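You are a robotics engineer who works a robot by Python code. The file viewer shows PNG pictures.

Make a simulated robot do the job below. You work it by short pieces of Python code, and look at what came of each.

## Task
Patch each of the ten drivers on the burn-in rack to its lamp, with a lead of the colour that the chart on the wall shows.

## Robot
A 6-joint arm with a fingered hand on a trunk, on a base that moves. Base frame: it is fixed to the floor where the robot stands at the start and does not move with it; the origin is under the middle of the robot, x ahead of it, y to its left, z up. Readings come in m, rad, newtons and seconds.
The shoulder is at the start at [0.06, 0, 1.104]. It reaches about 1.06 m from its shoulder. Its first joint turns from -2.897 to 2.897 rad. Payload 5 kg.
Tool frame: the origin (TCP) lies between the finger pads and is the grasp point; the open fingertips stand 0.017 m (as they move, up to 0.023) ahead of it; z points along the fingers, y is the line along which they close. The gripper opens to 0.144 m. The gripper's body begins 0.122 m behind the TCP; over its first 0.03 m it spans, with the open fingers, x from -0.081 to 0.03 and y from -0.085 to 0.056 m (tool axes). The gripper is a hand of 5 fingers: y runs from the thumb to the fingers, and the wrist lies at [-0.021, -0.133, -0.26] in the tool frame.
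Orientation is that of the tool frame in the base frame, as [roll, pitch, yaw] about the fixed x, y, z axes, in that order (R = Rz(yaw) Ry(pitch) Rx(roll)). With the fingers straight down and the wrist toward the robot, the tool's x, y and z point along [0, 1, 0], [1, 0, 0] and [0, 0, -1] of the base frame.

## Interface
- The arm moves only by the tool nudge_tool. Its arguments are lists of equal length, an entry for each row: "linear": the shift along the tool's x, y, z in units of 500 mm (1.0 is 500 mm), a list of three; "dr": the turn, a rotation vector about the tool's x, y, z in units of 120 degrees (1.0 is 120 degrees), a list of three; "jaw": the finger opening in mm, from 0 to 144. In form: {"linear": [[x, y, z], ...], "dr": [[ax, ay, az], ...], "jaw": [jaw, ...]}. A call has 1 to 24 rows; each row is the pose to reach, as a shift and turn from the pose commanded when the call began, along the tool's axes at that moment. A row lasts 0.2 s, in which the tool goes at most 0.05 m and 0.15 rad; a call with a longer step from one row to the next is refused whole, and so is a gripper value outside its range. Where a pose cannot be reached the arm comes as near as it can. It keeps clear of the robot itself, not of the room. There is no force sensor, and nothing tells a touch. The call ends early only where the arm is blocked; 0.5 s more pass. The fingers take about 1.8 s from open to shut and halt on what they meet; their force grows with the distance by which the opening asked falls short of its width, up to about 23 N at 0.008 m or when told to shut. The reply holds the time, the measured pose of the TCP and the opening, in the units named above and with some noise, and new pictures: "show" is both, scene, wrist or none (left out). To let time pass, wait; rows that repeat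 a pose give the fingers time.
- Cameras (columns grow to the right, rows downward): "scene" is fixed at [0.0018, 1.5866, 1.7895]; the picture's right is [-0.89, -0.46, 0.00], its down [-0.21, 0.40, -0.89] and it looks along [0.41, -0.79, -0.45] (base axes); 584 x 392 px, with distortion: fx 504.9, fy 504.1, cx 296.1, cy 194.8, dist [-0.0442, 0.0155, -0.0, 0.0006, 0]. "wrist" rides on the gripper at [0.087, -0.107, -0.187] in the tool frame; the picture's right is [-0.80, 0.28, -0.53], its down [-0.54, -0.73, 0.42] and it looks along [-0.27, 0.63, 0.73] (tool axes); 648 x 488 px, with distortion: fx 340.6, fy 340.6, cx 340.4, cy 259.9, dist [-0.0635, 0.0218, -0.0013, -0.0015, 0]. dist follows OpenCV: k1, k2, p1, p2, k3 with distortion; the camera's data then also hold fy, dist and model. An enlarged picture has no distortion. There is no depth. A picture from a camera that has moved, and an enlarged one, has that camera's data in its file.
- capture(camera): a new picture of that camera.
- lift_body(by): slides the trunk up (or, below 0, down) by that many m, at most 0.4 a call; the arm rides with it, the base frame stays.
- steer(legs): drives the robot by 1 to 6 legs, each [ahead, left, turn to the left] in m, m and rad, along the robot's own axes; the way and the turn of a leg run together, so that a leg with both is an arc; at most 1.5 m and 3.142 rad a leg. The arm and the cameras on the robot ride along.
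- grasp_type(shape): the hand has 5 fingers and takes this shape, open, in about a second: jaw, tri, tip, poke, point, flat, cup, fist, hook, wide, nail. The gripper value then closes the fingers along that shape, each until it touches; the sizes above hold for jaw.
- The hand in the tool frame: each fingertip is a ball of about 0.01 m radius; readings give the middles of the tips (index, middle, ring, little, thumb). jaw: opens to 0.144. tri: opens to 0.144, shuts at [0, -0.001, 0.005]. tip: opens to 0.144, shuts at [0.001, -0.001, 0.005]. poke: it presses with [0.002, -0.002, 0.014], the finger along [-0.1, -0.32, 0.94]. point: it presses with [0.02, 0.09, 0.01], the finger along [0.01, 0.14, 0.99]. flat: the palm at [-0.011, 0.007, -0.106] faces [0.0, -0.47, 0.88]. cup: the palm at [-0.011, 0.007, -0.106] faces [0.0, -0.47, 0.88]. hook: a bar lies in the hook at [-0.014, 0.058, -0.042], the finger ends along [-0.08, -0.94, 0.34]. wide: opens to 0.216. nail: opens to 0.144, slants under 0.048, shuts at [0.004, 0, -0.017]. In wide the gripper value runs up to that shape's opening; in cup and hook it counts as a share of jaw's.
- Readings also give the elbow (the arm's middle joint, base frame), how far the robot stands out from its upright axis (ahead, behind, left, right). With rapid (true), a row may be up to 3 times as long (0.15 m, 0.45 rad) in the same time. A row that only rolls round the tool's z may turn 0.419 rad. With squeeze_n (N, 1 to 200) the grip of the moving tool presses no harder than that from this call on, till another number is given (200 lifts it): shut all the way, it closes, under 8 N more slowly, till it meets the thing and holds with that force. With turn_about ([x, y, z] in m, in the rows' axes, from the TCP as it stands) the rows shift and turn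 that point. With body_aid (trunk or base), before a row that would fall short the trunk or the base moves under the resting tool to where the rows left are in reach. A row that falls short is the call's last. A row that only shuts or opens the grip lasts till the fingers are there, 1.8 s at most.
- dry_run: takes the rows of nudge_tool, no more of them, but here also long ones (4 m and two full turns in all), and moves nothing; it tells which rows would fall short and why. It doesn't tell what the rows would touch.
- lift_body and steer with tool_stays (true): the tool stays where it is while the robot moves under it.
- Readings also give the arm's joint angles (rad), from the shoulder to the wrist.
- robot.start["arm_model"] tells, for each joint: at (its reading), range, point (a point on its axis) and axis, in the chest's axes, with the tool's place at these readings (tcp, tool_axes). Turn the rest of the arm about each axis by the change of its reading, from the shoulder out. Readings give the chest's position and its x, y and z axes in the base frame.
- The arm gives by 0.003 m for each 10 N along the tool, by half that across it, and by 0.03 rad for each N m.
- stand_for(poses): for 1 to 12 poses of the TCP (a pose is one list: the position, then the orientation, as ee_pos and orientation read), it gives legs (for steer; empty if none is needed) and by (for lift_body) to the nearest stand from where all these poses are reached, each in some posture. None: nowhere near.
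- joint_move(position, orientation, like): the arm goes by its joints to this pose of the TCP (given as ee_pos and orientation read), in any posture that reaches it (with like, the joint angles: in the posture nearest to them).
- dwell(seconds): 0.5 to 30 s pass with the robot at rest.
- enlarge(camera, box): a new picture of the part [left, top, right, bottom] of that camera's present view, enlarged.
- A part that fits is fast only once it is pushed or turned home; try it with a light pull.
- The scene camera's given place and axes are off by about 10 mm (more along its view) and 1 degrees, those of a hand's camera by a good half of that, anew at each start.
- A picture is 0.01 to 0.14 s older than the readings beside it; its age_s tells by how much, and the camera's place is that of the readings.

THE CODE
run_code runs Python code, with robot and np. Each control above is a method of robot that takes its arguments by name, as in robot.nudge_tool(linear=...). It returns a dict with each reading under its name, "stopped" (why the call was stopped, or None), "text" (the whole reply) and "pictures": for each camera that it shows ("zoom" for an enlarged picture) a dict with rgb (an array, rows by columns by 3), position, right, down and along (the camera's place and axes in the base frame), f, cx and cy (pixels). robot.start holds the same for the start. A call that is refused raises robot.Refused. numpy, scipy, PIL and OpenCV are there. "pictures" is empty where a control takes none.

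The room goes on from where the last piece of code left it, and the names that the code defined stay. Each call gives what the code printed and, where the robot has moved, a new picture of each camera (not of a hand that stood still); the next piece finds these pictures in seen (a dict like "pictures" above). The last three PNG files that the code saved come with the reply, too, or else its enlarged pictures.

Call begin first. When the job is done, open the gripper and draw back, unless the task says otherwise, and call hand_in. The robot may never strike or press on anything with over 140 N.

Request:
begin()

```text
The code runs in /workdir/runs/start0.
t: 0.0
ee_pos: [0.39, -0.3289, 1.2299]
orientation: [-3.14, 0.0, 1.569]
finger_gap: 0.1434
shape: jaw
fingertips: [[0.0095, 0.0808, 0.0049], [-0.0159, 0.0815, 0.0058], [-0.0392, 0.0828, -0.0003], [-0.0616, 0.08, -0.0254], [0.0, -0.0825, 0.0036]]
joint angles: [1.058, -0.138, 0.0, 1.728, 0.15, 1.491, -1.59]
elbow: [0.0548, 0.0085, 1.4595]
trunk travel left (down, up): [-0.513, 0.077]
robot x, y, heading: [0.0018, 0.0005, -0.003]
stands out: [0.498, 0.319, 0.319, 0.418]
chest position: [0.0007, -0.001, 1.1029]
chest axes: [[1.0, 0.0, -0.0002], [0.0, 1.0, 0.0003], [0.0002, -0.0003, 1.0]]
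at 0 s; pictures: scene, wrist
```

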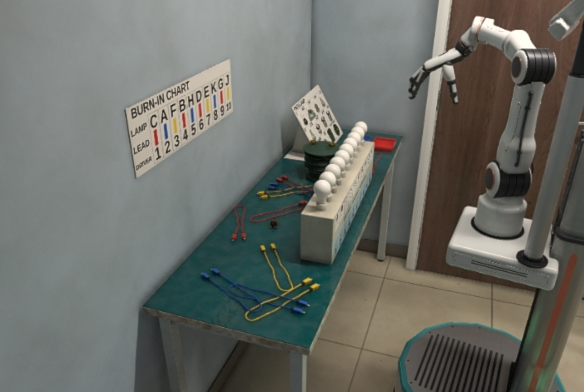

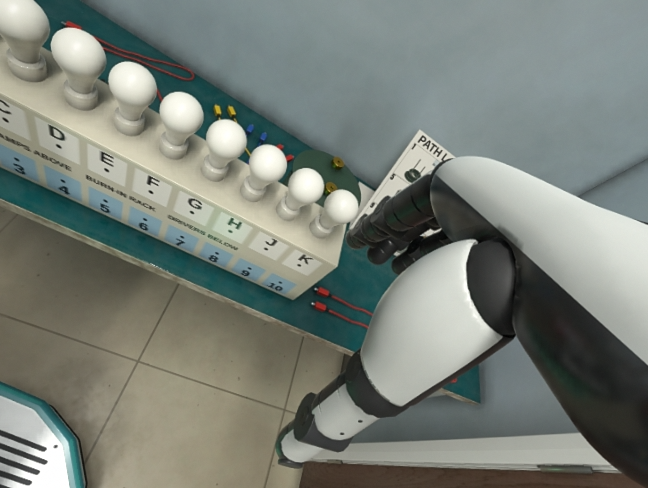

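```python
import json
print(robot.start.keys())
print(robot.start['arm_model'])
print({k:{kk:vv for kk,vv in v.items() if kk!='rgb'} for k,v in robot.start['pictures'].items()})
from PIL import Image
def sv(p,name):
    Image.fromarray(np.asarray(p['rgb']).astype(np.uint8)).save(name)
r=robot.enlarge(camera='scene',box=[115,50,245,185]); sv(r['pictures']['zoom'],'a.png'); print(r['text'])
r=robot.enlarge(camera='scene',box=[190,230,340,340]); sv(r['pictures']['zoom'],'b.png')
r=robot.enlarge(camera='scene',box=[215,110,405,260]); sv(r['pictures']['zoom'],'c.png')
print(r['pictures']['zoom']['rgb'].shape)
```

```text
dict_keys(['stopped', 'text', 't', 'ee_pos', 'orientation', 'finger_gap', 'shape', 'fingertips', 'joint angles', 'elbow', 'trunk travel left (down, up)', 'robot x, y, heading', 'stands out', 'chest position', 'chest axes', 'pictures', 'arm_model'])
{'at': [1.05819, -0.13806, 0.0, 1.72735, 0.15062, 1.49016, -1.59052], 'range': [[-2.86234, 2.86234], [-1.46608, 2.05949], [0.0, 0.0], [0.03491, 2.56563], [-2.86234, 2.86234], [-2.86234, 2.86234], [-3.00197, 3.00197]], 'point': [[0.0598, 0.0003, -0.1714], [0.0598, 0.0004, 0.0003], [0.0526, 0.0131, 0.1054], [0.0549, 0.0091, 0.356], [0.1196, -0.1059, 0.3928], [0.2564, -0.3489, 0.3877], [0.2985, -0.349, 0.3318]], 'axis': [[0.0002, -0.0003, -1.0], [0.8714, 0.4905, 0.0], [0.0, 0.0, 0.0], [0.8714, 0.4905, 0.0], [0.4904, -0.8713, -0.0181], [0.9925, -0.0179, 0.1208], [0.6012, -0.0014, -0.7991]], 'slides': [False, False, False, False, False, False, False], 'tcp': [0.3896, -0.328, 0.1274], 'tool_axes': [[0.0009, 1.0, -0.0011], [1.0, -0.0009, -0.0008], [-0.0008, -0.0011, -1.0]]}
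{'scene': {'position': array([0.0018, 1.5866, 1.7895]), 'right': array([-0.8868, -0.4622,  0.    ]), 'down': array([-0.2082,  0.3994, -0.8928]), 'along': array([ 0.4127, -0.7917, -0.4504]), 'f': 504.9, 'cx': 296.1, 'cy': 194.8, 'fy': 504.1, 'dist': array([-0.0442,  0.0155, -0.    ,  0.0006,  0.    ]), 'model': 'radial', 'age_s': 0.045}, 'wrist': {'position': array([ 0.2825, -0.2418,  1.4178]), 'right': array([ 0.283 , -0.797 ,  0.5337]), 'down': array([-0.7272, -0.5411, -0.4223]), 'along': array([ 0.6254, -0.2686, -0.7327]), 'f': 340.6, 'cx': 340.4, 'cy': 259.9, 'fy': 340.6, 'dist': array([-0.0635,  0.0218, -0.0013, -0.0015,  0.    ]), 'model': 'radial', 'age_s': 0.033}}
2.87 times; it has an f, cx and cy of its own
(391, 584, 3)
at 0 s; pictures: a.png, b.png, c.png
```

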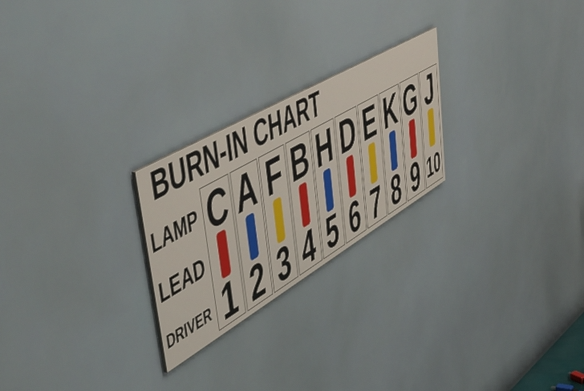

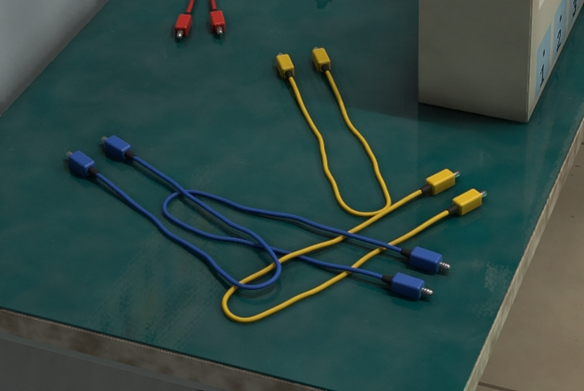

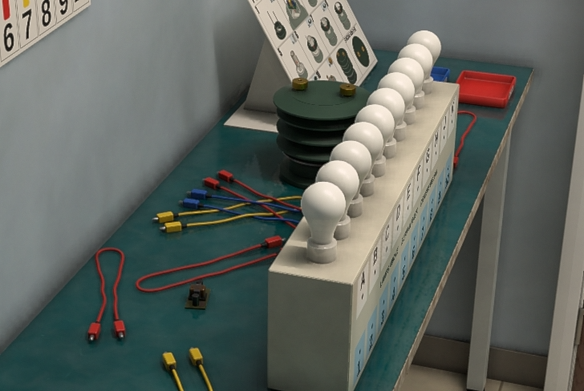

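```python
r=robot.enlarge(camera='scene',box=[170,55,240,150]); sv(r['pictures']['zoom'],'a.png'); print(r['text'])
r=robot.enlarge(camera='wrist',box=[170,170,390,335]); sv(r['pictures']['zoom'],'b.png')
r=robot.enlarge(camera='scene',box=[270,265,340,325]); sv(r['pictures']['zoom'],'c.png')
print({k:v for k,v in r['pictures']['zoom'].items() if k!='rgb'})
import time
```

```text
4.08 times; it has an f, cx and cy of its own
{'position': array([0.0018, 1.5866, 1.7895]), 'right': array([-0.8868, -0.4622,  0.    ]), 'down': array([-0.2082,  0.3994, -0.8928]), 'along': array([ 0.4127, -0.7917, -0.4504]), 'f': 3270.2, 'cx': 234.2, 'cy': -456.0, 'age_s': 0.045}
at 0 s; pictures: a.png, b.png, c.png
```

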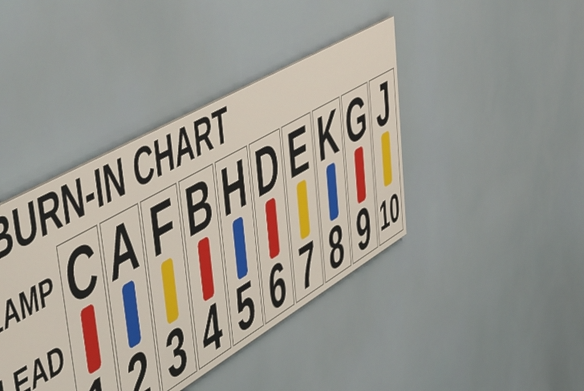

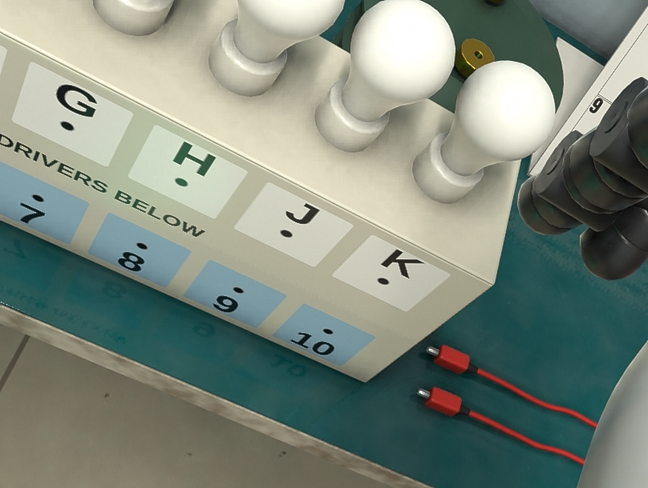

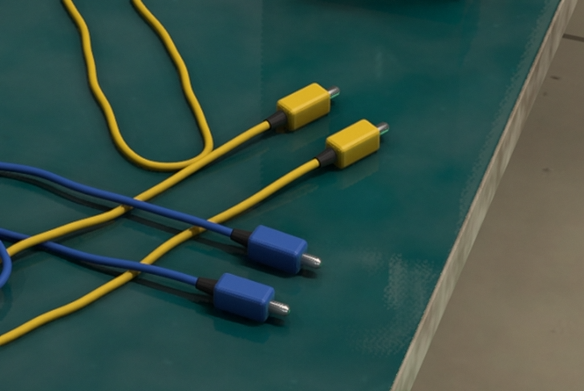

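```python
lib = r'''
import numpy as np, cv2, time, pickle
from PIL import Image, ImageDraw
from scipy.spatial.transform import Rotation as Rot, Slerp
np.set_printoptions(precision=4, suppress=True, linewidth=160)
def sv(p,name):
    a = p['rgb'] if isinstance(p,dict) else p
    Image.fromarray(np.asarray(a).astype(np.uint8)).save(name)
def Kof(p): return np.array([[p['f'],0,p['cx']],[0,p.get('fy',p['f']),p['cy']],[0,0,1.]])
def Dof(p): return np.array(p.get('dist',np.zeros(5)),float)
def Rcam(p):
    M=np.array([p['right'],p['down'],p['along']],float).T
    u,s,vt=np.linalg.svd(M); return u@vt
def ray(p,uv):
    n=cv2.undistortPoints(np.array([[uv]],float),Kof(p),Dof(p))[0,0]
    d=Rcam(p)@np.array([n[0],n[1],1.]); return np.array(p['position'],float),d/np.linalg.norm(d)
def proj(p,X):
    X=np.atleast_2d(np.array(X,float)); c=(X-p['position'])@Rcam(p)
    uv,_=cv2.projectPoints(c,np.zeros(3),np.zeros(3),Kof(p),Dof(p)); return uv[:,0]
def onplane(p,uv,val,ax=2):
    o,d=ray(p,uv); return o+d*(val-o[ax])/d[ax]
def tri(obs):
    A=np.zeros((3,3));b=np.zeros(3);rs=[ray(p,uv) for p,uv in obs]
    for o,d in rs:
        M=np.eye(3)-np.outer(d,d);A+=M;b+=M@o
    X=np.linalg.solve(A,b)
    return X,np.array([np.linalg.norm(np.cross(X-o,d)) for o,d in rs])
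def rpy2R(o): return Rot.from_euler('xyz',o).as_matrix()
def R2rpy(R): return Rot.from_matrix(R).as_euler('xyz')
def unit(v): v=np.array(v,float); return v/np.linalg.norm(v)
'''
open('lib.py','w').write(lib); exec(lib)
S0=robot.start['pictures']['scene'];W0=robot.start['pictures']['wrist']
print(tri([(S0,(374.5,141.5)),(W0,(338.5,266))]))
print(tri([(S0,(361,126.5)),(W0,(341,207))]))
for sh in ['tip','nail','tri']:
    r=robot.grasp_type(shape=sh); print(sh,r['fingertips'],r['finger_gap'])
    for j in [40,14,0]:
        r=robot.nudge_tool(linear=[[0,0,0]],dr=[[0,0,0]],jaw=[j],show='wrist'); print(j,r['fingertips'],r['finger_gap'])
        if j==14: sv(r['pictures']['wrist'],sh+'.png')
print(r['text'])
```

```text
(array([ 0.642 , -0.3983,  1.0013]), array([0.0133, 0.0133]))
(array([ 0.6868, -0.3413,  1.0758]), array([0.0166, 0.0166]))
tip [[0.0006, 0.0758, 0.0061], [-0.0127, -0.005, -0.0601], [-0.0366, -0.0102, -0.0762], [-0.0524, -0.0137, -0.0788], [0.0, -0.0825, 0.0036]] 0.1402
40 [[0.0009, 0.0289, 0.0042], [-0.0117, -0.0059, -0.0673], [-0.0349, -0.0098, -0.0785], [-0.0514, -0.011, -0.0877], [0.0001, -0.0308, 0.0041]] 0.0396
14 [[0.0027, 0.0086, 0.0028], [-0.0115, -0.0051, -0.0712], [-0.0344, -0.0099, -0.0828], [-0.0512, -0.0113, -0.0907], [0.0008, -0.0106, 0.0023]] 0.0133
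0 [[0.0018, 0.007, 0.0059], [-0.0115, -0.0051, -0.0712], [-0.0348, -0.0101, -0.0818], [-0.0512, -0.0113, -0.0907], [0.0007, -0.0078, 0.0048]] 0.0001
nail [[-0.0002, 0.0752, 0.0061], [-0.0114, -0.0063, -0.0682], [-0.0364, -0.01, -0.0809], [-0.0516, -0.0125, -0.0884], [-0.0001, -0.0783, 0.0034]] 0.1345
40 [[0.0021, 0.0309, -0.0158], [-0.012, -0.0047, -0.0679], [-0.0348, -0.0097, -0.0789], [-0.051, -0.0114, -0.0877], [0.0022, -0.0308, -0.0174]] 0.0407
14 [[0.0047, 0.0175, -0.0165], [-0.012, -0.0047, -0.0679], [-0.0348, -0.0097, -0.0789], [-0.0524, -0.0119, -0.0877], [0.0028, -0.0179, -0.0179]] 0.0142
0 [[0.005, 0.0066, -0.0156], [-0.0122, -0.0057, -0.0709], [-0.0348, -0.0102, -0.0815], [-0.0507, -0.0111, -0.091], [0.0021, -0.0091, -0.0187]] 0.0003
tri [[0.0112, 0.0736, 0.0069], [-0.0134, 0.0779, 0.0065], [-0.0347, -0.011, -0.0808], [-0.0504, -0.0112, -0.0888], [0.0012, -0.0775, 0.0036]] 0.137
40 [[0.0123, 0.03, 0.0045], [-0.0114, 0.0304, 0.0055], [-0.0353, -0.0099, -0.0783], [-0.0515, -0.0114, -0.0877], [0.0004, -0.0297, 0.0036]] 0.0398
14 [[0.0124, 0.0171, 0.0056], [-0.0131, 0.0176, 0.0059], [-0.0353, -0.0099, -0.0783], [-0.0521, -0.0108, -0.0874], [0.0001, -0.0187, 0.0041]] 0.0116
0 [[0.0139, 0.0059, 0.0051], [-0.0119, 0.0065, 0.0043], [-0.0342, -0.0102, -0.082], [-0.0507, -0.0104, -0.0921], [0.0008, -0.0055, 0.0041]] 0.0
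t: 17.6
ee_pos: [0.39, -0.3293, 1.2298]
orientation: [-3.14, 0.0, 1.569]
finger_gap: 0.0
shape: tri
fingertips: [[0.0139, 0.0059, 0.0051], [-0.0119, 0.0065, 0.0043], [-0.0342, -0.0102, -0.082], [-0.0507, -0.0104, -0.0921], [0.0008, -0.0055, 0.0041]]
joint angles: [1.059, -0.136, 0.0, 1.726, 0.15, 1.491, -1.592]
elbow: [0.0552, 0.0054, 1.4601]
joints allow a turn about the tool's z of: [2.793, -1.047]
trunk travel left (down, up): [-0.513, 0.077]
robot x, y, heading: [0.0018, 0.0005, -0.003]
stands out: [0.456, 0.319, 0.319, 0.418]
chest position: [0.0007, -0.001, 1.1029]
chest axes: [[1.0, 0.0, -0.0002], [0.0, 1.0, 0.0004], [0.0002, -0.0004, 1.0]]
at 18 s; pictures: scene, wrist, tip.png, nail.png, tri.png
```

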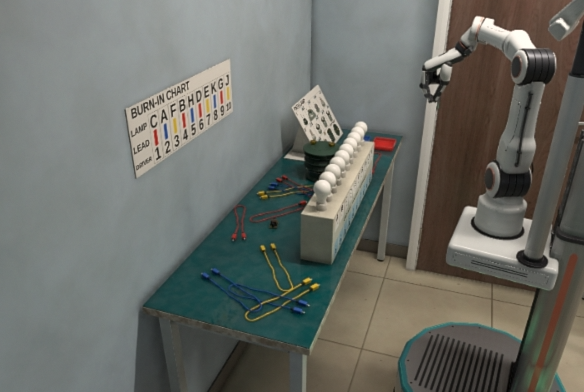

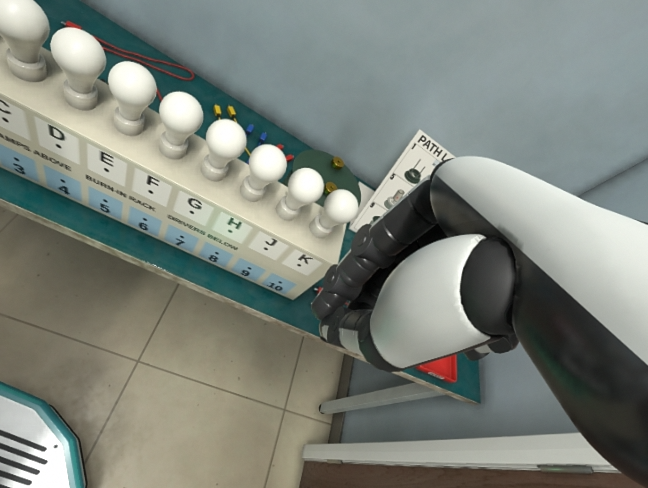

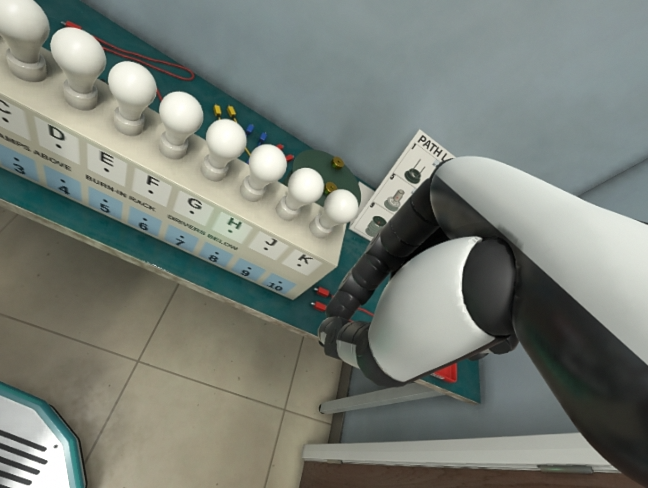

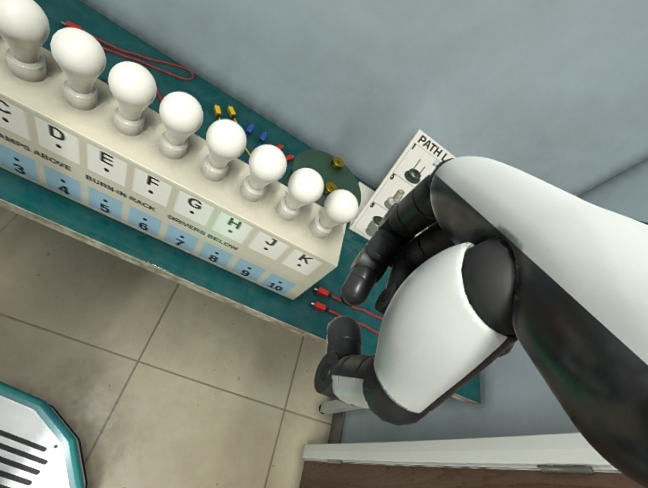

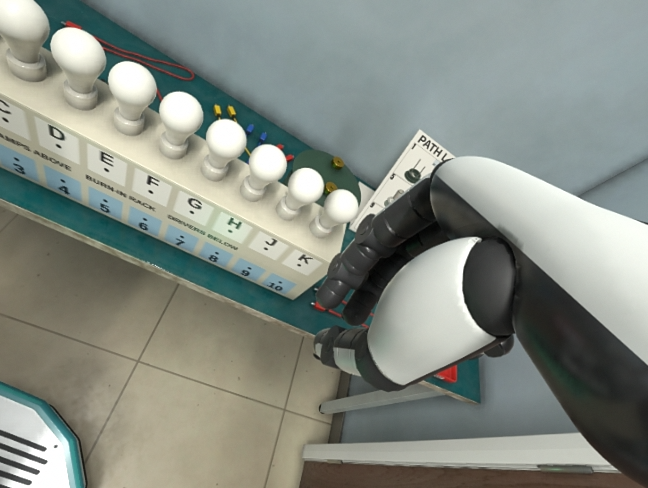

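```python
lib2 = r'''
from scipy.optimize import least_squares
AM=robot.start['arm_model']
Q0=np.array(AM['at']);QR=np.array(AM['range']);QP=np.array(AM['point']);QA=np.array(AM['axis'])
JI=[0,1,3,4,5,6]
_R0=np.array(AM['tool_axes']).T; u,s,vt=np.linalg.svd(_R0); _R0=u@vt
def rodr(a,t):
    a=a/np.linalg.norm(a);K=np.array([[0,-a[2],a[1]],[a[2],0,-a[0]],[-a[1],a[0],0]]);return np.eye(3)+np.sin(t)*K+(1-np.cos(t))*K@K
def fk(q,full=False):
    R=np.eye(3);t=np.zeros(3);pts=[];axs=[]
    for i in JI:
        pts.append(R@QP[i]+t);axs.append(R@unit(QA[i]))
        Ri=rodr(QA[i],q[i]-Q0[i]);ti=QP[i]-Ri@QP[i]
        t=R@ti+t;R=R@Ri
    p=R@np.array(AM['tcp'])+t;Rt=R@_R0
    return (p,Rt,np.array(pts),np.array(axs)) if full else (p,Rt)
def ik_local(p,R,q0,it=40):
    q=np.array(q0,float)
    for k in range(it):
        pp,RR,pts,axs=fk(q,True)
        e=np.r_[p-pp,0.3*Rot.from_matrix(R@RR.T).as_rotvec()]
        if np.linalg.norm(e)<1e-5: break
        J=np.vstack([np.cross(axs,pp-pts).T,0.3*axs.T])
        dq=J.T@np.linalg.solve(J@J.T+(1e-5+0.02*e@e)*np.eye(6),e)
        m=np.abs(dq).max()
        if m>0.5:dq*=0.5/m
        q[JI]+=dq;q=np.clip(q,QR[:,0],QR[:,1])
    return q,np.linalg.norm(e)
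ST={}
def upd(r):
    for k in r:
        if k not in('pictures','text'): ST[k]=r[k]
    ST['p']=np.array(ST['ee_pos'],float);ST['R']=rpy2R(ST['orientation']);ST['q']=np.array(ST['joint angles'])
    return r
def chest():
    C=np.array(ST['chest axes'],float).T;u,s,vt=np.linalg.svd(C);return np.array(ST['chest position'],float),u@vt
def ik_all(p,R,ch=None,n=30,seed=0):
    c,C=ch or chest();pl=C.T@(p-c);Rl=C.T@R;rs=np.random.RandomState(seed);out=[]
    for k in range(n):
        q0=ST['q'] if k==0 else rs.uniform(QR[:,0],QR[:,1])
        q,e=ik_local(pl,Rl,q0)
        if e<1e-3 and not any(np.abs(q-o).max()<0.05 for o in out): out.append(q)
    return out
def margin(q): return np.min(np.minimum(q-QR[:,0],QR[:,1]-q)[JI])
def graspR(yaw,tilt,roll=0.):
    # pin direction = yaw (horizontal); fingers tilted toward the pin by tilt; rolled about the pin
    t=np.radians(tilt)
    R=np.array([[np.cos(t),0,np.sin(t)],[0,-1,0],[np.sin(t),0,-np.cos(t)]]).T
    return Rot.from_euler('z',yaw,degrees=True).as_matrix()@Rot.from_euler('x',roll,degrees=True).as_matrix()@R
CMD={'p':None,'R':None,'jaw':0}
def sync(): CMD['p']=ST['p'].copy();CMD['R']=ST['R'].copy()
def rows_for(poses):
    p0,R0=CMD['p'],CMD['R']
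    return [list(map(float,R0.T@(p-p0)/0.5)) for p,R in poses],[list(map(float,Rot.from_matrix(R0.T@R).as_rotvec()/np.radians(120))) for p,R in poses]
def interp(p0,R0,p1,R1,step=0.03,astep=0.1):
    rv=Rot.from_matrix(R0.T@R1).as_rotvec()
    n=max(1,int(np.ceil(np.linalg.norm(p1-p0)/step-1e-6)),int(np.ceil(np.linalg.norm(rv)/astep-1e-6)))
    return [(p0+(p1-p0)*k/n,R0@Rot.from_rotvec(rv*k/n).as_matrix()) for k in range(1,n+1)]
def runposes(poses,jaw=None,**kw):
    if jaw is not None: CMD['jaw']=jaw
    for i in range(0,len(poses),24):
        ch=poses[i:i+24];l,d=rows_for(ch)
        r=upd(robot.nudge_tool(linear=l,dr=d,jaw=[CMD['jaw']]*len(ch),**kw))
        CMD['p'],CMD['R']=ch[-1][0].copy(),ch[-1][1].copy()
        e=np.linalg.norm(ST['p']-CMD['p']);ea=np.linalg.norm(Rot.from_matrix(ST['R'].T@CMD['R']).as_rotvec())
        if r['stopped'] or e>0.012 or ea>0.08:
            print('!! stopped',r['stopped'],e,ea);print(r['text']);sync();raise RuntimeError('move fell short')
    return r
def go(p=None,R=None,jaw=None,step=0.03,astep=0.1,**kw):
    p=CMD['p'] if p is None else np.array(p,float);R=CMD['R'] if R is None else R
    return runposes(interp(CMD['p'],CMD['R'],p,R,step,astep),jaw,**kw)
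def rel(d,**kw): return go(CMD['p']+np.array(d,float),**kw)
def grip(j,n=1,**kw): return runposes([(CMD['p'],CMD['R'])]*n,j,**kw)
def simpath(poses,q=None,ch=None):
    c,C=ch or chest();q=ST['q'] if q is None else q;qs=[];worst=0;jump=0
    for p,R in poses:
        q2,e=ik_local(C.T@(p-c),C.T@R,q);worst=max(worst,e);jump=max(jump,np.abs(q2-q).max());q=q2;qs.append(q)
    return q,worst,jump,min(margin(x) for x in qs)
def jmove(p,R,like=None):
    kw={} if like is None else {'like':list(map(float,like))}
    r=upd(robot.joint_move(position=list(map(float,p)),orientation=list(map(float,R2rpy(R))),**kw))
    if r['stopped']: print(r['text']);sync();raise RuntimeError('jmove stopped')
    CMD['p']=np.array(p,float);CMD['R']=R.copy();return r
def cap(cam='wrist'):
    r=robot.capture(camera=cam)
    if 'ee_pos' in r: upd(r)
    p=r['pictures'][cam];p['tp']=ST['p'].copy();p['tR']=ST['R'].copy();p['q']=ST['q'].copy();return p
def zoom(box,cam='wrist'):
    r=robot.enlarge(camera=cam,box=[int(round(b)) for b in box]);p=r['pictures']['zoom'];p['tp']=ST['p'].copy();p['tR']=ST['R'].copy();return p
'''
open('lib2.py','w').write(lib2); exec(lib2)
r=upd(robot.grasp_type(shape='tip')); sync()
r=grip(30,3); print(r['fingertips'],r['finger_gap'])
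print(robot.capture(camera='wrist').keys())
for i in range(4):
    r=upd(robot.dwell(seconds=0.5)); print(r['ee_pos'],r['orientation'],r['robot x, y, heading'],r['fingertips'][0],r['fingertips'][4])
c,C=chest();p,R=fk(ST['q']);print(c+C@p,R2rpy(C@R))
for y in [-0.3,0,0.3]:
  for th in [20,35]:
    print(y,th,[ (q.round(2).tolist(),round(margin(q),2)) for q in ik_all(np.array([0.58,y,0.9]),graspR(0,th),n=15)])
```

```text
[[-0.0002, 0.0243, 0.0059], [-0.0136, -0.0065, -0.067], [-0.0348, -0.0103, -0.0794], [-0.051, -0.0106, -0.0887], [-0.0003, -0.0273, 0.0039]] 0.0288
dict_keys(['stopped', 'text', 'taken', 'pictures'])
[0.39, -0.3293, 1.2298] [-3.14, 0.0, 1.569] [0.0018, 0.0005, -0.003] [-0.0002, 0.0243, 0.0059] [-0.0003, -0.0273, 0.0039]
[0.39, -0.3293, 1.2298] [-3.14, 0.0, 1.569] [0.0018, 0.0005, -0.003] [-0.0002, 0.0243, 0.0059] [-0.0003, -0.0273, 0.0039]
[0.39, -0.3293, 1.2298] [-3.14, 0.0, 1.569] [0.0018, 0.0005, -0.003] [-0.0002, 0.0243, 0.0059] [-0.0003, -0.0273, 0.0039]
[0.39, -0.3293, 1.2298] [-3.14, 0.0, 1.569] [0.0018, 0.0005, -0.003] [-0.0002, 0.0243, 0.0059] [-0.0003, -0.0273, 0.0039]
[ 0.3902 -0.3297  1.2297] [-3.1397  0.0004  1.5704]
-0.3 20 [([0.38, 0.32, 0.0, 2.12, 1.96, -0.57, -0.54], np.float64(0.44)), ([0.38, 0.32, 0.0, 2.12, -1.47, 0.57, 2.31], np.float64(0.44))]
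-0.3 35 [([0.44, 0.3, 0.0, 2.29, 1.12, -0.5, 0.37], np.float64(0.27))]
0 20 [([-0.32, 0.3, 0.0, 2.16, 2.42, -1.04, -0.12], np.float64(0.41)), ([-0.32, 0.3, 0.0, 2.16, -1.28, 1.04, 2.46], np.float64(0.41))]
0 35 [([-0.36, 0.27, 0.0, 2.33, 2.03, -0.97, 0.39], np.float64(0.24))]
0.3 20 [([-0.81, 0.67, 0.0, 1.56, -1.14, 1.56, 2.37], np.float64(0.64))]
0.3 35 [([-0.89, 0.64, 0.0, 1.72, 2.66, -1.45, 0.46], np.float64(0.2)), ([-0.89, 0.64, 0.0, 1.72, -1.31, 1.45, 2.77], np.float64(0.23))]
at 25 s; pictures: scene, wrist
```

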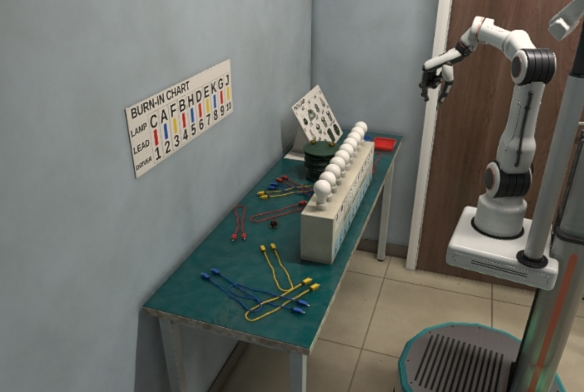

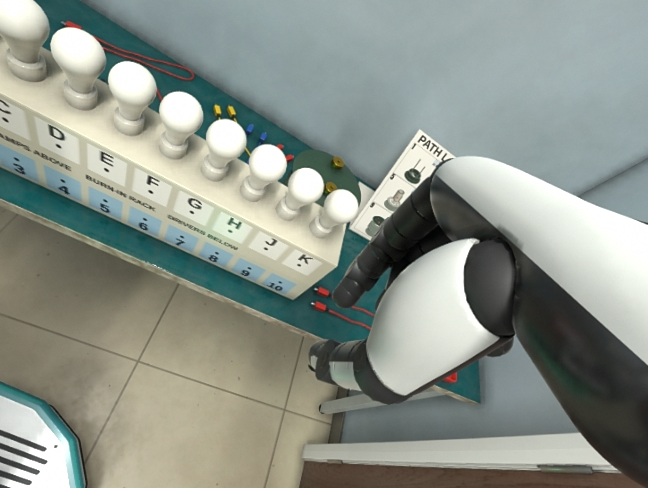

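```python
CAL=[cap()]
Rs=CMD['R'].copy()
for p in [(0.45,-0.25,1.0),(0.48,-0.05,1.0),(0.48,0.15,1.0)]:
    print(simpath(interp(CMD['p'],CMD['R'],np.array(p),Rs)))
    go(p,Rs); CAL.append(cap()); print(ST['ee_pos'],ST['orientation'],ST['chest position'],ST['q'])
for i in (1,2,3): sv(CAL[i],f'c{i}.png')
```

```text
(array([ 0.812 , -0.0776,  0.    ,  2.2461,  0.5956,  0.7628, -1.5745]), np.float64(4.143528753610584e-06), np.float64(0.08317619703484924), np.float64(0.31954574280722436))
[0.4495, -0.2495, 0.9994] [-3.139, 0.0, 1.571] [0.0008, -0.0008, 1.1029] [ 0.812 -0.08   0.     2.248  0.593  0.763 -1.574]
(array([ 0.2421, -0.3075,  0.    ,  2.4574,  0.2745,  0.4486, -0.6687]), np.float64(9.251535447997976e-06), np.float64(0.1975292236321735), np.float64(0.10824500531080616))
[0.4781, -0.0484, 0.9985] [-3.137, 0.007, 1.569] [-0.0001, -0.0002, 1.1035] [ 0.234 -0.311  0.     2.463  0.255  0.442 -0.644]
(array([-0.421 , -0.2446,  0.    ,  2.406 , -0.7334,  0.5213,  0.7659]), np.float64(9.52067225895017e-06), np.float64(0.2420328603634994), np.float64(0.08854815827783957))
[0.477, 0.152, 1.0014] [-3.138, 0.0, 1.57] [-0.0001, 0.0003, 1.1035] [-0.428 -0.255  0.     2.409 -0.735  0.531  0.764]
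at 32 s; pictures: scene, wrist, c1.png, c2.png, c3.png
```

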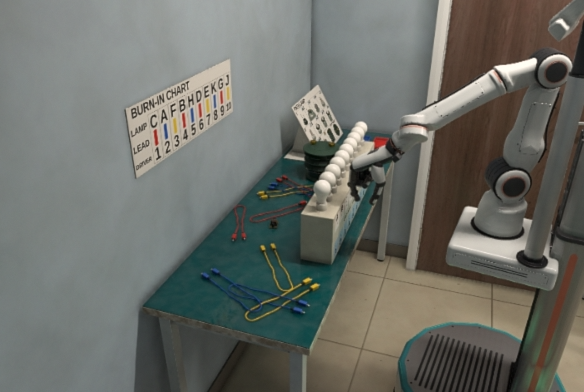

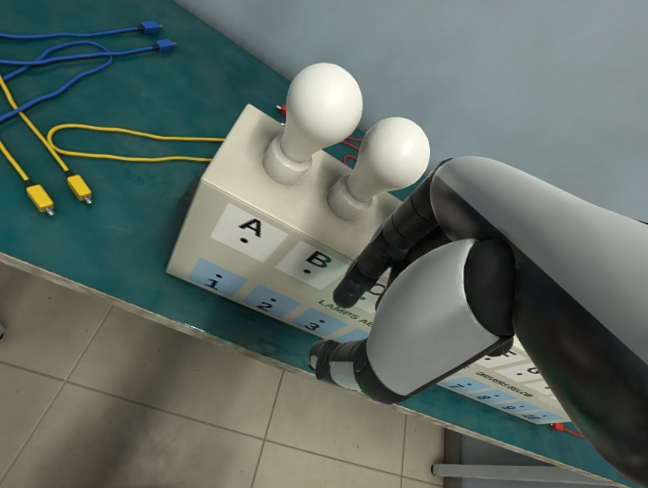

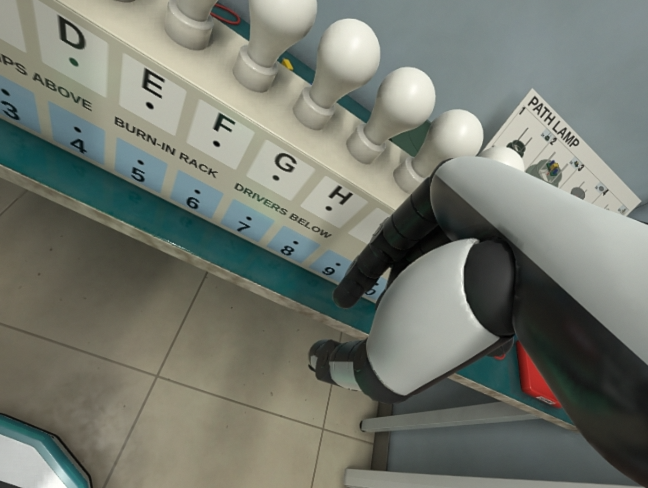

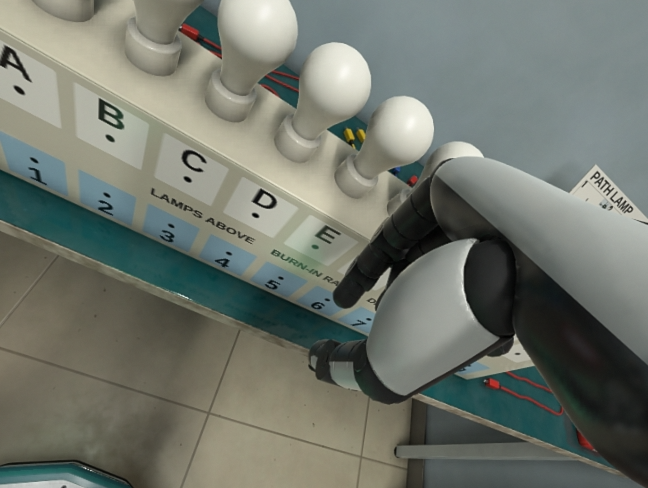

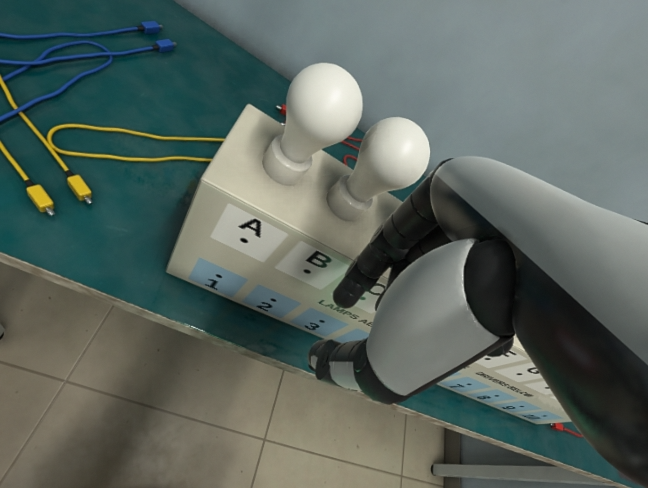

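```python
c0,c1,c2,c3=CAL
print('A',tri([(c2,(19.5,90.5)),(c3,(243.5,240.5))]))
print('1',tri([(c2,(34.5,160)),(c3,(217.5,273.5))]))
print('D',tri([(c1,(74,63)),(c2,(255.5,215))]))
print('4',tri([(c1,(78,129)),(c2,(229,252))]))
print('H',tri([(c1,(329,207)),(c0,(231.5,232))]))
print('9',tri([(c1,(336,264)),(c0,(251,268))]))
print('bulbB',tri([(c3,(397,149)),(c2,(160,-10))]))
print('bulbD',tri([(c0,(79,53)),(c2,(337,77))]))
print('corner top', onplane(c3,(202,177),0.628,0),'bottom',onplane(c3,(167,270),0.628,0))
r=upd(robot.dwell(seconds=1)); print(r['ee_pos'],r['orientation'])
z=zoom([150,180,350,330]);sv(z,'a.png')
z=zoom([10,150,118,231]);sv(z,'b.png')
```

```text
A (array([0.5479, 0.2353, 0.9286]), array([0.0006, 0.0006]))
1 (array([0.5513, 0.238 , 0.842 ]), array([0.0001, 0.0001]))
D (array([0.5811, 0.041 , 0.924 ]), array([0.0003, 0.0003]))
4 (array([0.5828, 0.042 , 0.8395]), array([0.0006, 0.0006]))
H (array([ 0.6203, -0.2229,  0.9249]), array([0.0013, 0.0013]))
9 (array([ 0.6395, -0.29  ,  0.8263]), array([0., 0.]))
bulbB (array([0.6109, 0.1771, 1.0439]), array([0.0102, 0.0102]))
bulbD (array([0.6359, 0.0494, 1.0521]), array([0.0013, 0.0013]))
corner top [0.628  0.3105 0.8706] bottom [0.628  0.3097 0.6121]
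[0.4773, 0.1505, 1.0005] [-3.138, 0.002, 1.57]
at 33 s; pictures: scene, wrist, a.png, b.png
```

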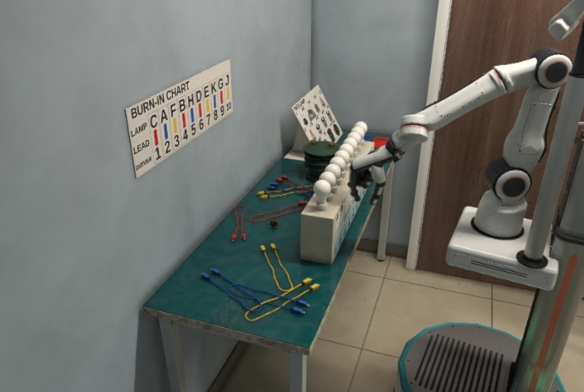

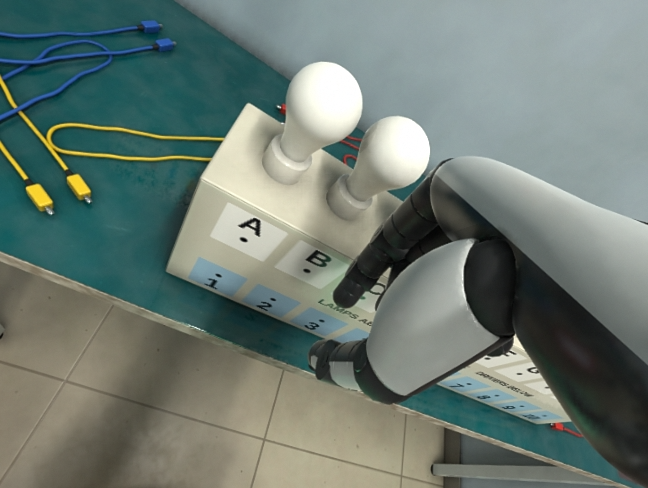

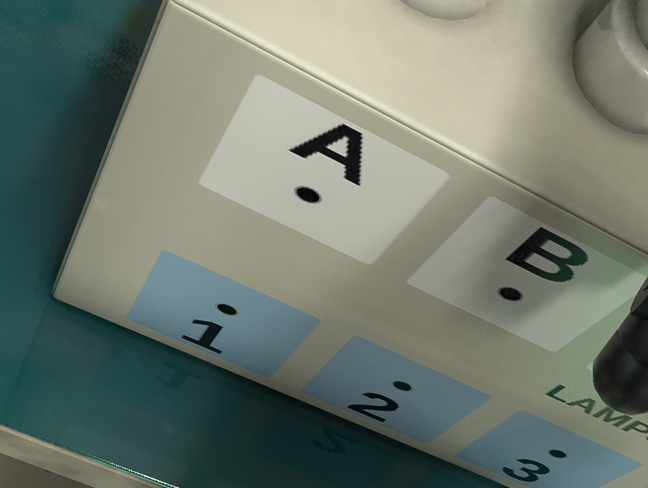

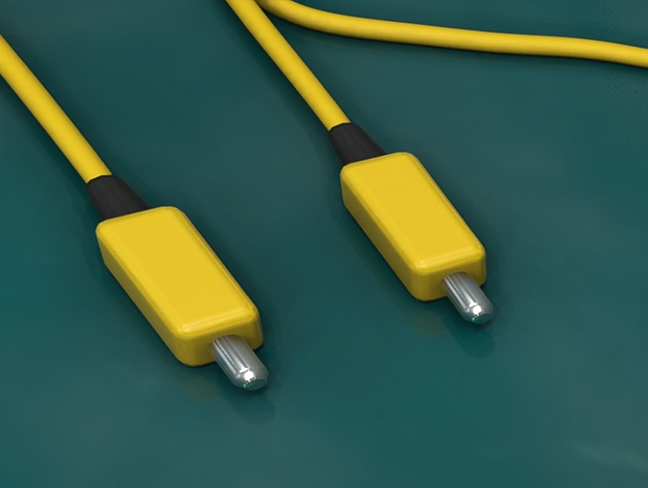

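```python
a=np.radians(9.3);U=np.array([np.cos(a),np.sin(a),0]);V=np.array([-np.sin(a),np.cos(a),0]);O=np.array([0.549,0.236,0])
def rk(X): X=np.array(X)-O;return np.array([X@U,X@V,X[2]])
def onface(p,uv,u=0):
    o,d=ray(p,uv);return o+d*(u-(o-O)@U)/(d@U)
print('top',rk(onface(c3,(202,177))),'bot',rk(onface(c3,(167,270))))
print('top',rk(onface(c0,(338.5,266))),'bot',rk(onface(c0,(294,298))))
zt=0.79
for n,(p,uv) in dict(wall1=(c3,(175,0)),wall2=(c3,(285,78)),edge1=(c3,(0,253)),edge2=(c3,(300,371)),edge3=(c0,(0,201)),edge4=(c0,(480,398)),y1=(c3,(79,187)),y2=(c3,(39,198)),b1=(c3,(150,28)),b2=(c3,(163,46))).items():
    print(n,rk(onplane(p,uv,zt)))
print('back top',rk(onplane(c3,(249,104),0.97)))
for uv in [(143,306),(310,347),(404,136),(303,260),(331,263)]: print(uv,rk(onplane(S0,uv,zt)))
```

```text
top [-0.      0.0506  0.9783] bot [-0.      0.0501  0.8071]
top [ 0.     -0.6536  0.9647] bot [-0.     -0.6487  0.7906]
wall1 [0.5001 0.2597 0.79  ]
wall2 [0.4873 0.0304 0.79  ]
edge1 [-0.0416  0.1891  0.79  ]
edge2 [-0.0518 -0.141   0.79  ]
edge3 [-0.0497 -0.1317  0.79  ]
edge4 [-0.0626 -1.2431  0.79  ]
y1 [0.0606 0.1751 0.79  ]
y2 [0.028  0.1968 0.79  ]
b1 [0.3874 0.2504 0.79  ]
b2 [0.3649 0.2188 0.79  ]
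back top [0.1145 0.0486 0.97  ]
(143, 306) [0.5072 0.408  0.79  ]
(310, 347) [-0.0301  0.4136  0.79  ]
(404, 136) [-0.0549 -1.3662  0.79  ]
(303, 260) [0.1164 0.0139 0.79  ]
(331, 263) [0.0186 0.0012 0.79  ]
at 33 s; pictures: none, as the robot has not moved
```

```python
go((0.46,0.15,1.22)); 
R1=Rot.from_euler('z',9.3,degrees=True).as_matrix()@Rs
p=np.array([0.66,0.30,1.2]);print(simpath(interp(CMD['p'],CMD['R'],p,R1)))
go(p,R1); upd(robot.dwell(seconds=0.7)); S1=cap(); CAL.append(S1)
s=cap('scene');uv=proj(s,ST['p']+[0,0,0.12])[0];print(uv)
sv(zoom([uv[0]-90,uv[1]-60,uv[0]+90,uv[1]+60],'scene'),'a.png')
```

```text
(array([-0.4975,  0.2537,  0.    ,  1.3533, -0.544 ,  1.092 ,  0.129 ]), np.float64(2.8365063623286537e-06), np.float64(0.09810542608391182), np.float64(0.612222223924664))
[300.2246 117.4563]
at 39 s; pictures: scene, wrist, a.png
```

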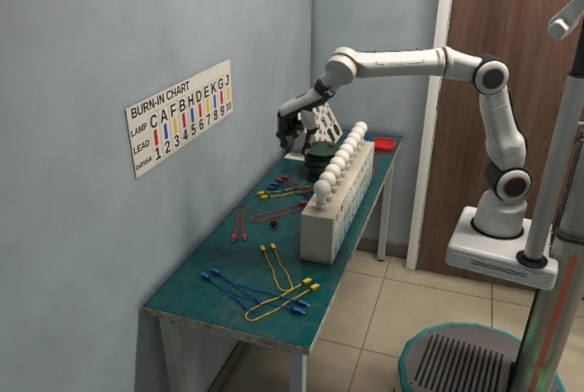

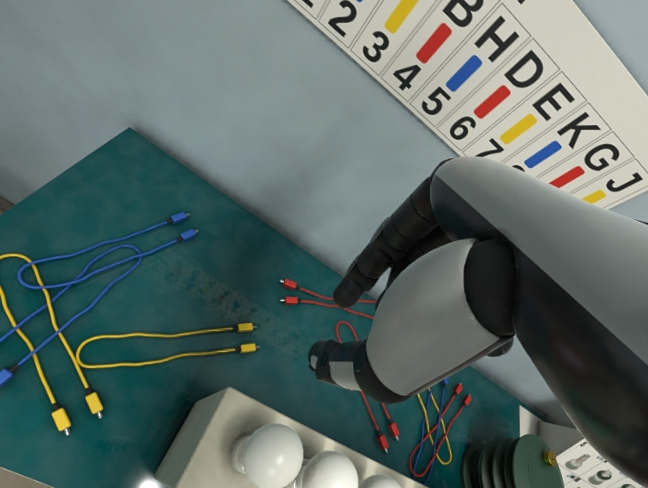

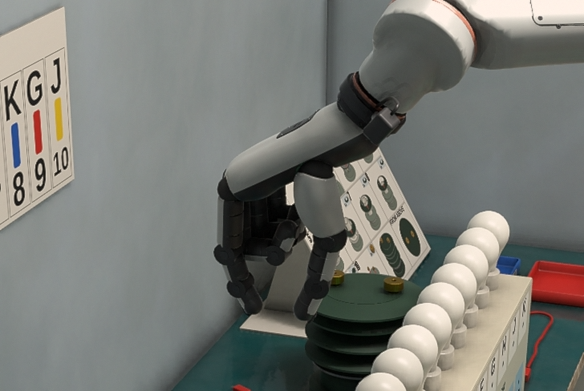

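```python
def look(p,R,**kw):
    s=simpath(interp(CMD['p'],CMD['R'],np.array(p,float),R))
    assert s[1]<1e-3 and s[2]<0.4,s
    go(p,R,**kw); upd(robot.dwell(seconds=0.7)); c=cap(); return c
R2=Rot.from_rotvec(V*np.radians(15)).as_matrix()@R1
S2=look((0.76,-0.05,1.2),R2);sv(S2,'a.png')
S3=look((0.76,-0.35,1.22),R2);sv(S3,'b.png')
S4=look((0.66,-0.75,1.2),R2);sv(S4,'c.png')
CAL+=[S2,S3,S4]
```

```text
Traceback (most recent call last):
  File "code9", line 7, in <module>
    S3=look((0.76,-0.35,1.22),R2);sv(S3,'b.png')
  File "code9", line 3, in look
    assert s[1]<1e-3 and s[2]<0.4,s
           ^^^^^^^^^^^^^^^^^^^^^^
AssertionError: (array([ 0.5409,  0.6942,  0.    ,  0.6874, -0.2007,  1.5988, -1.136 ]), np.float64(0.06444444163220925), np.float64(0.3108740216453132), np.float64(0.23797248557123246))
at 43 s; pictures: scene, wrist, a.png
```

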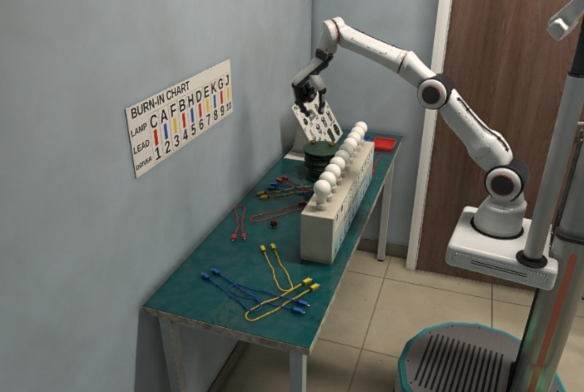

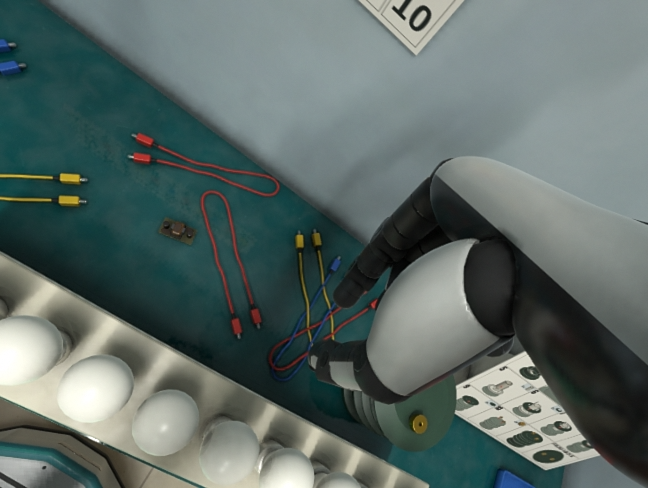

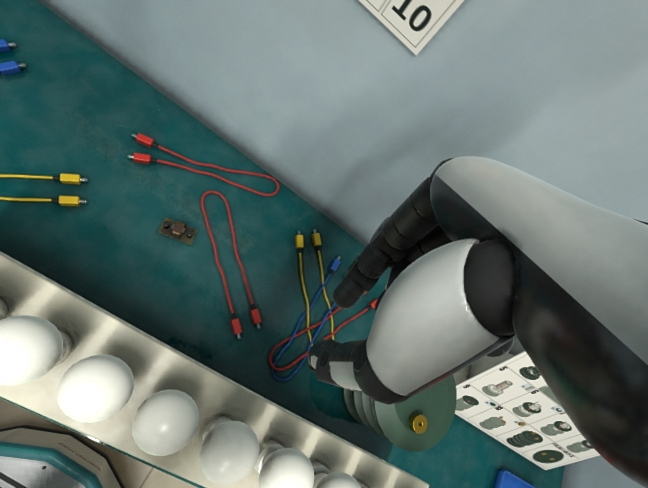

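```python
S3=look((0.74,-0.27,1.17),Rot.from_rotvec(V*np.radians(8)).as_matrix()@R1);sv(S3,'a.png')
sv(zoom([150,150,370,400]),'b.png')
S4=look((0.56,-0.66,1.17),Rot.from_euler('z',-20,degrees=True).as_matrix()@R1);sv(S4,'c.png')
CAL+=[S2,S3,S4]
```

```text
Traceback (most recent call last):
  File "code10", line 3, in <module>
    S4=look((0.56,-0.66,1.17),Rot.from_euler('z',-20,degrees=True).as_matrix()@R1);sv(S4,'c.png')
  File "code9", line 3, in look
    assert s[1]<1e-3 and s[2]<0.4,s
           ^^^^^^^^^^^^^^^^^^^^^^
AssertionError: (array([ 1.0644,  0.8715,  0.    ,  0.5349,  0.0461,  1.5365, -1.3161]), np.float64(0.06870581675244551), np.float64(0.2657230107306141), np.float64(0.3275885169713968))
at 47 s; pictures: scene, wrist, a.png, b.png
```

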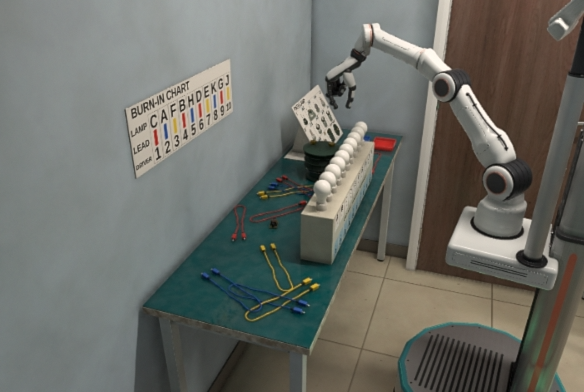

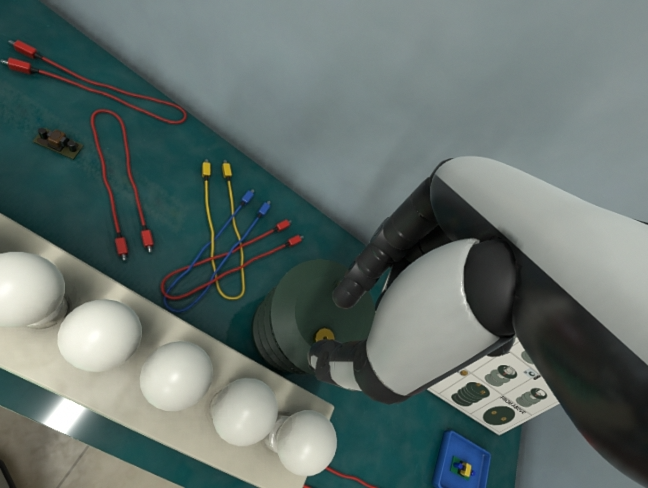

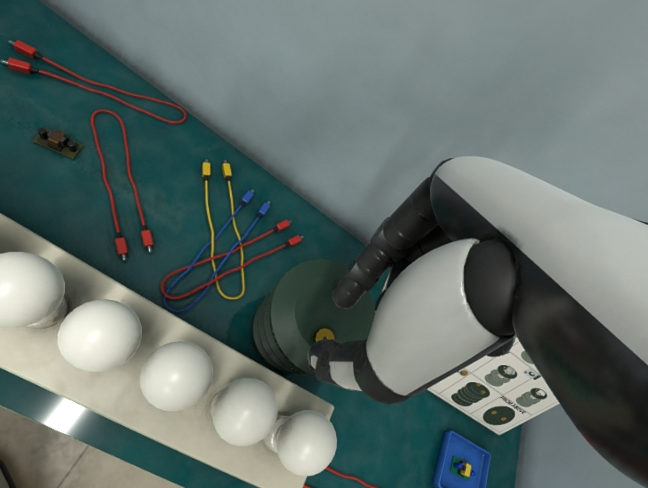

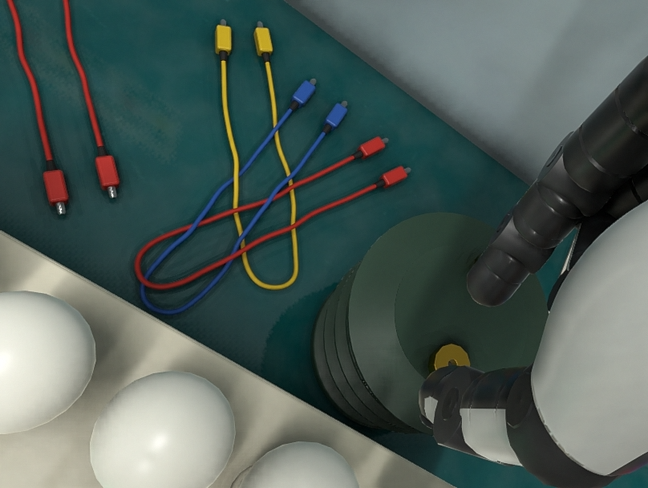

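```python
def W(u,v,z): return O+U*u+V*v+np.array([0,0,z])
def ortho(p,z,u0=-0.1,u1=0.55,v0=0.5,v1=-1.0,res=0.001):
    vs=np.arange(v0,v1,-res);us=np.arange(u1,u0,-res)
    vv,uu=np.meshgrid(vs,us);X=O+uu[...,None]*U+vv[...,None]*V+np.array([0,0,z])
    c=(X-p['position'])@Rcam(p);x=c[...,0]/c[...,2];y=c[...,1]/c[...,2];k=Dof(p);r2=x*x+y*y
    f=1+k[0]*r2+k[1]*r2*r2
    xd=x*f+2*k[2]*x*y+k[3]*(r2+2*x*x);yd=y*f+k[2]*(r2+2*y*y)+2*k[3]*x*y
    mx=(xd*p['f']+p['cx']).astype(np.float32);my=(yd*p.get('fy',p['f'])+p['cy']).astype(np.float32)
    mx[c[...,2]<0.02]=-10
    return cv2.remap(np.asarray(p['rgb']).astype(np.uint8),mx,my,cv2.INTER_CUBIC)
def gridit(im,u1,v0,res,st=0.1):
    im=im.copy();h,w=im.shape[:2]
    for v in np.arange(-2,2,st):
        x=int(round((v0-v)/res))
        if 0<=x<w: cv2.line(im,(x,0),(x,8),(255,255,0),1);cv2.putText(im,'%.2f'%v,(x+2,18),0,0.4,(255,255,0),1)
    for u in np.arange(-1,1,st):
        y=int(round((u1-u)/res))
        if 0<=y<h: cv2.line(im,(0,y),(8,y),(255,255,0),1);cv2.putText(im,'%.2f'%u,(10,y+4),0,0.4,(255,255,0),1)
    return im
a1=ortho(S1,0.805,v0=0.55,v1=-0.05);a2=ortho(S3,0.805,v0=-0.05,v1=-1.0)
sv(gridit(np.hstack([a1,a2]),0.55,0.55,0.001),'a.png')
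print(rk(tri([(S1,(246,327.5)),(S2,(70,179)),])[0]), rk(tri([(S1,(79+15,187+216)),(c3,(79,187)),])[0]),rk(tri([(S3,(207,170)),(S2,(300,241)),])[0]))
```

```text
[0.2517 0.0406 0.8036] [0.0559 0.1738 0.797 ] [ 0.388  -0.3228  0.7962]
at 47 s; pictures: a.png
```

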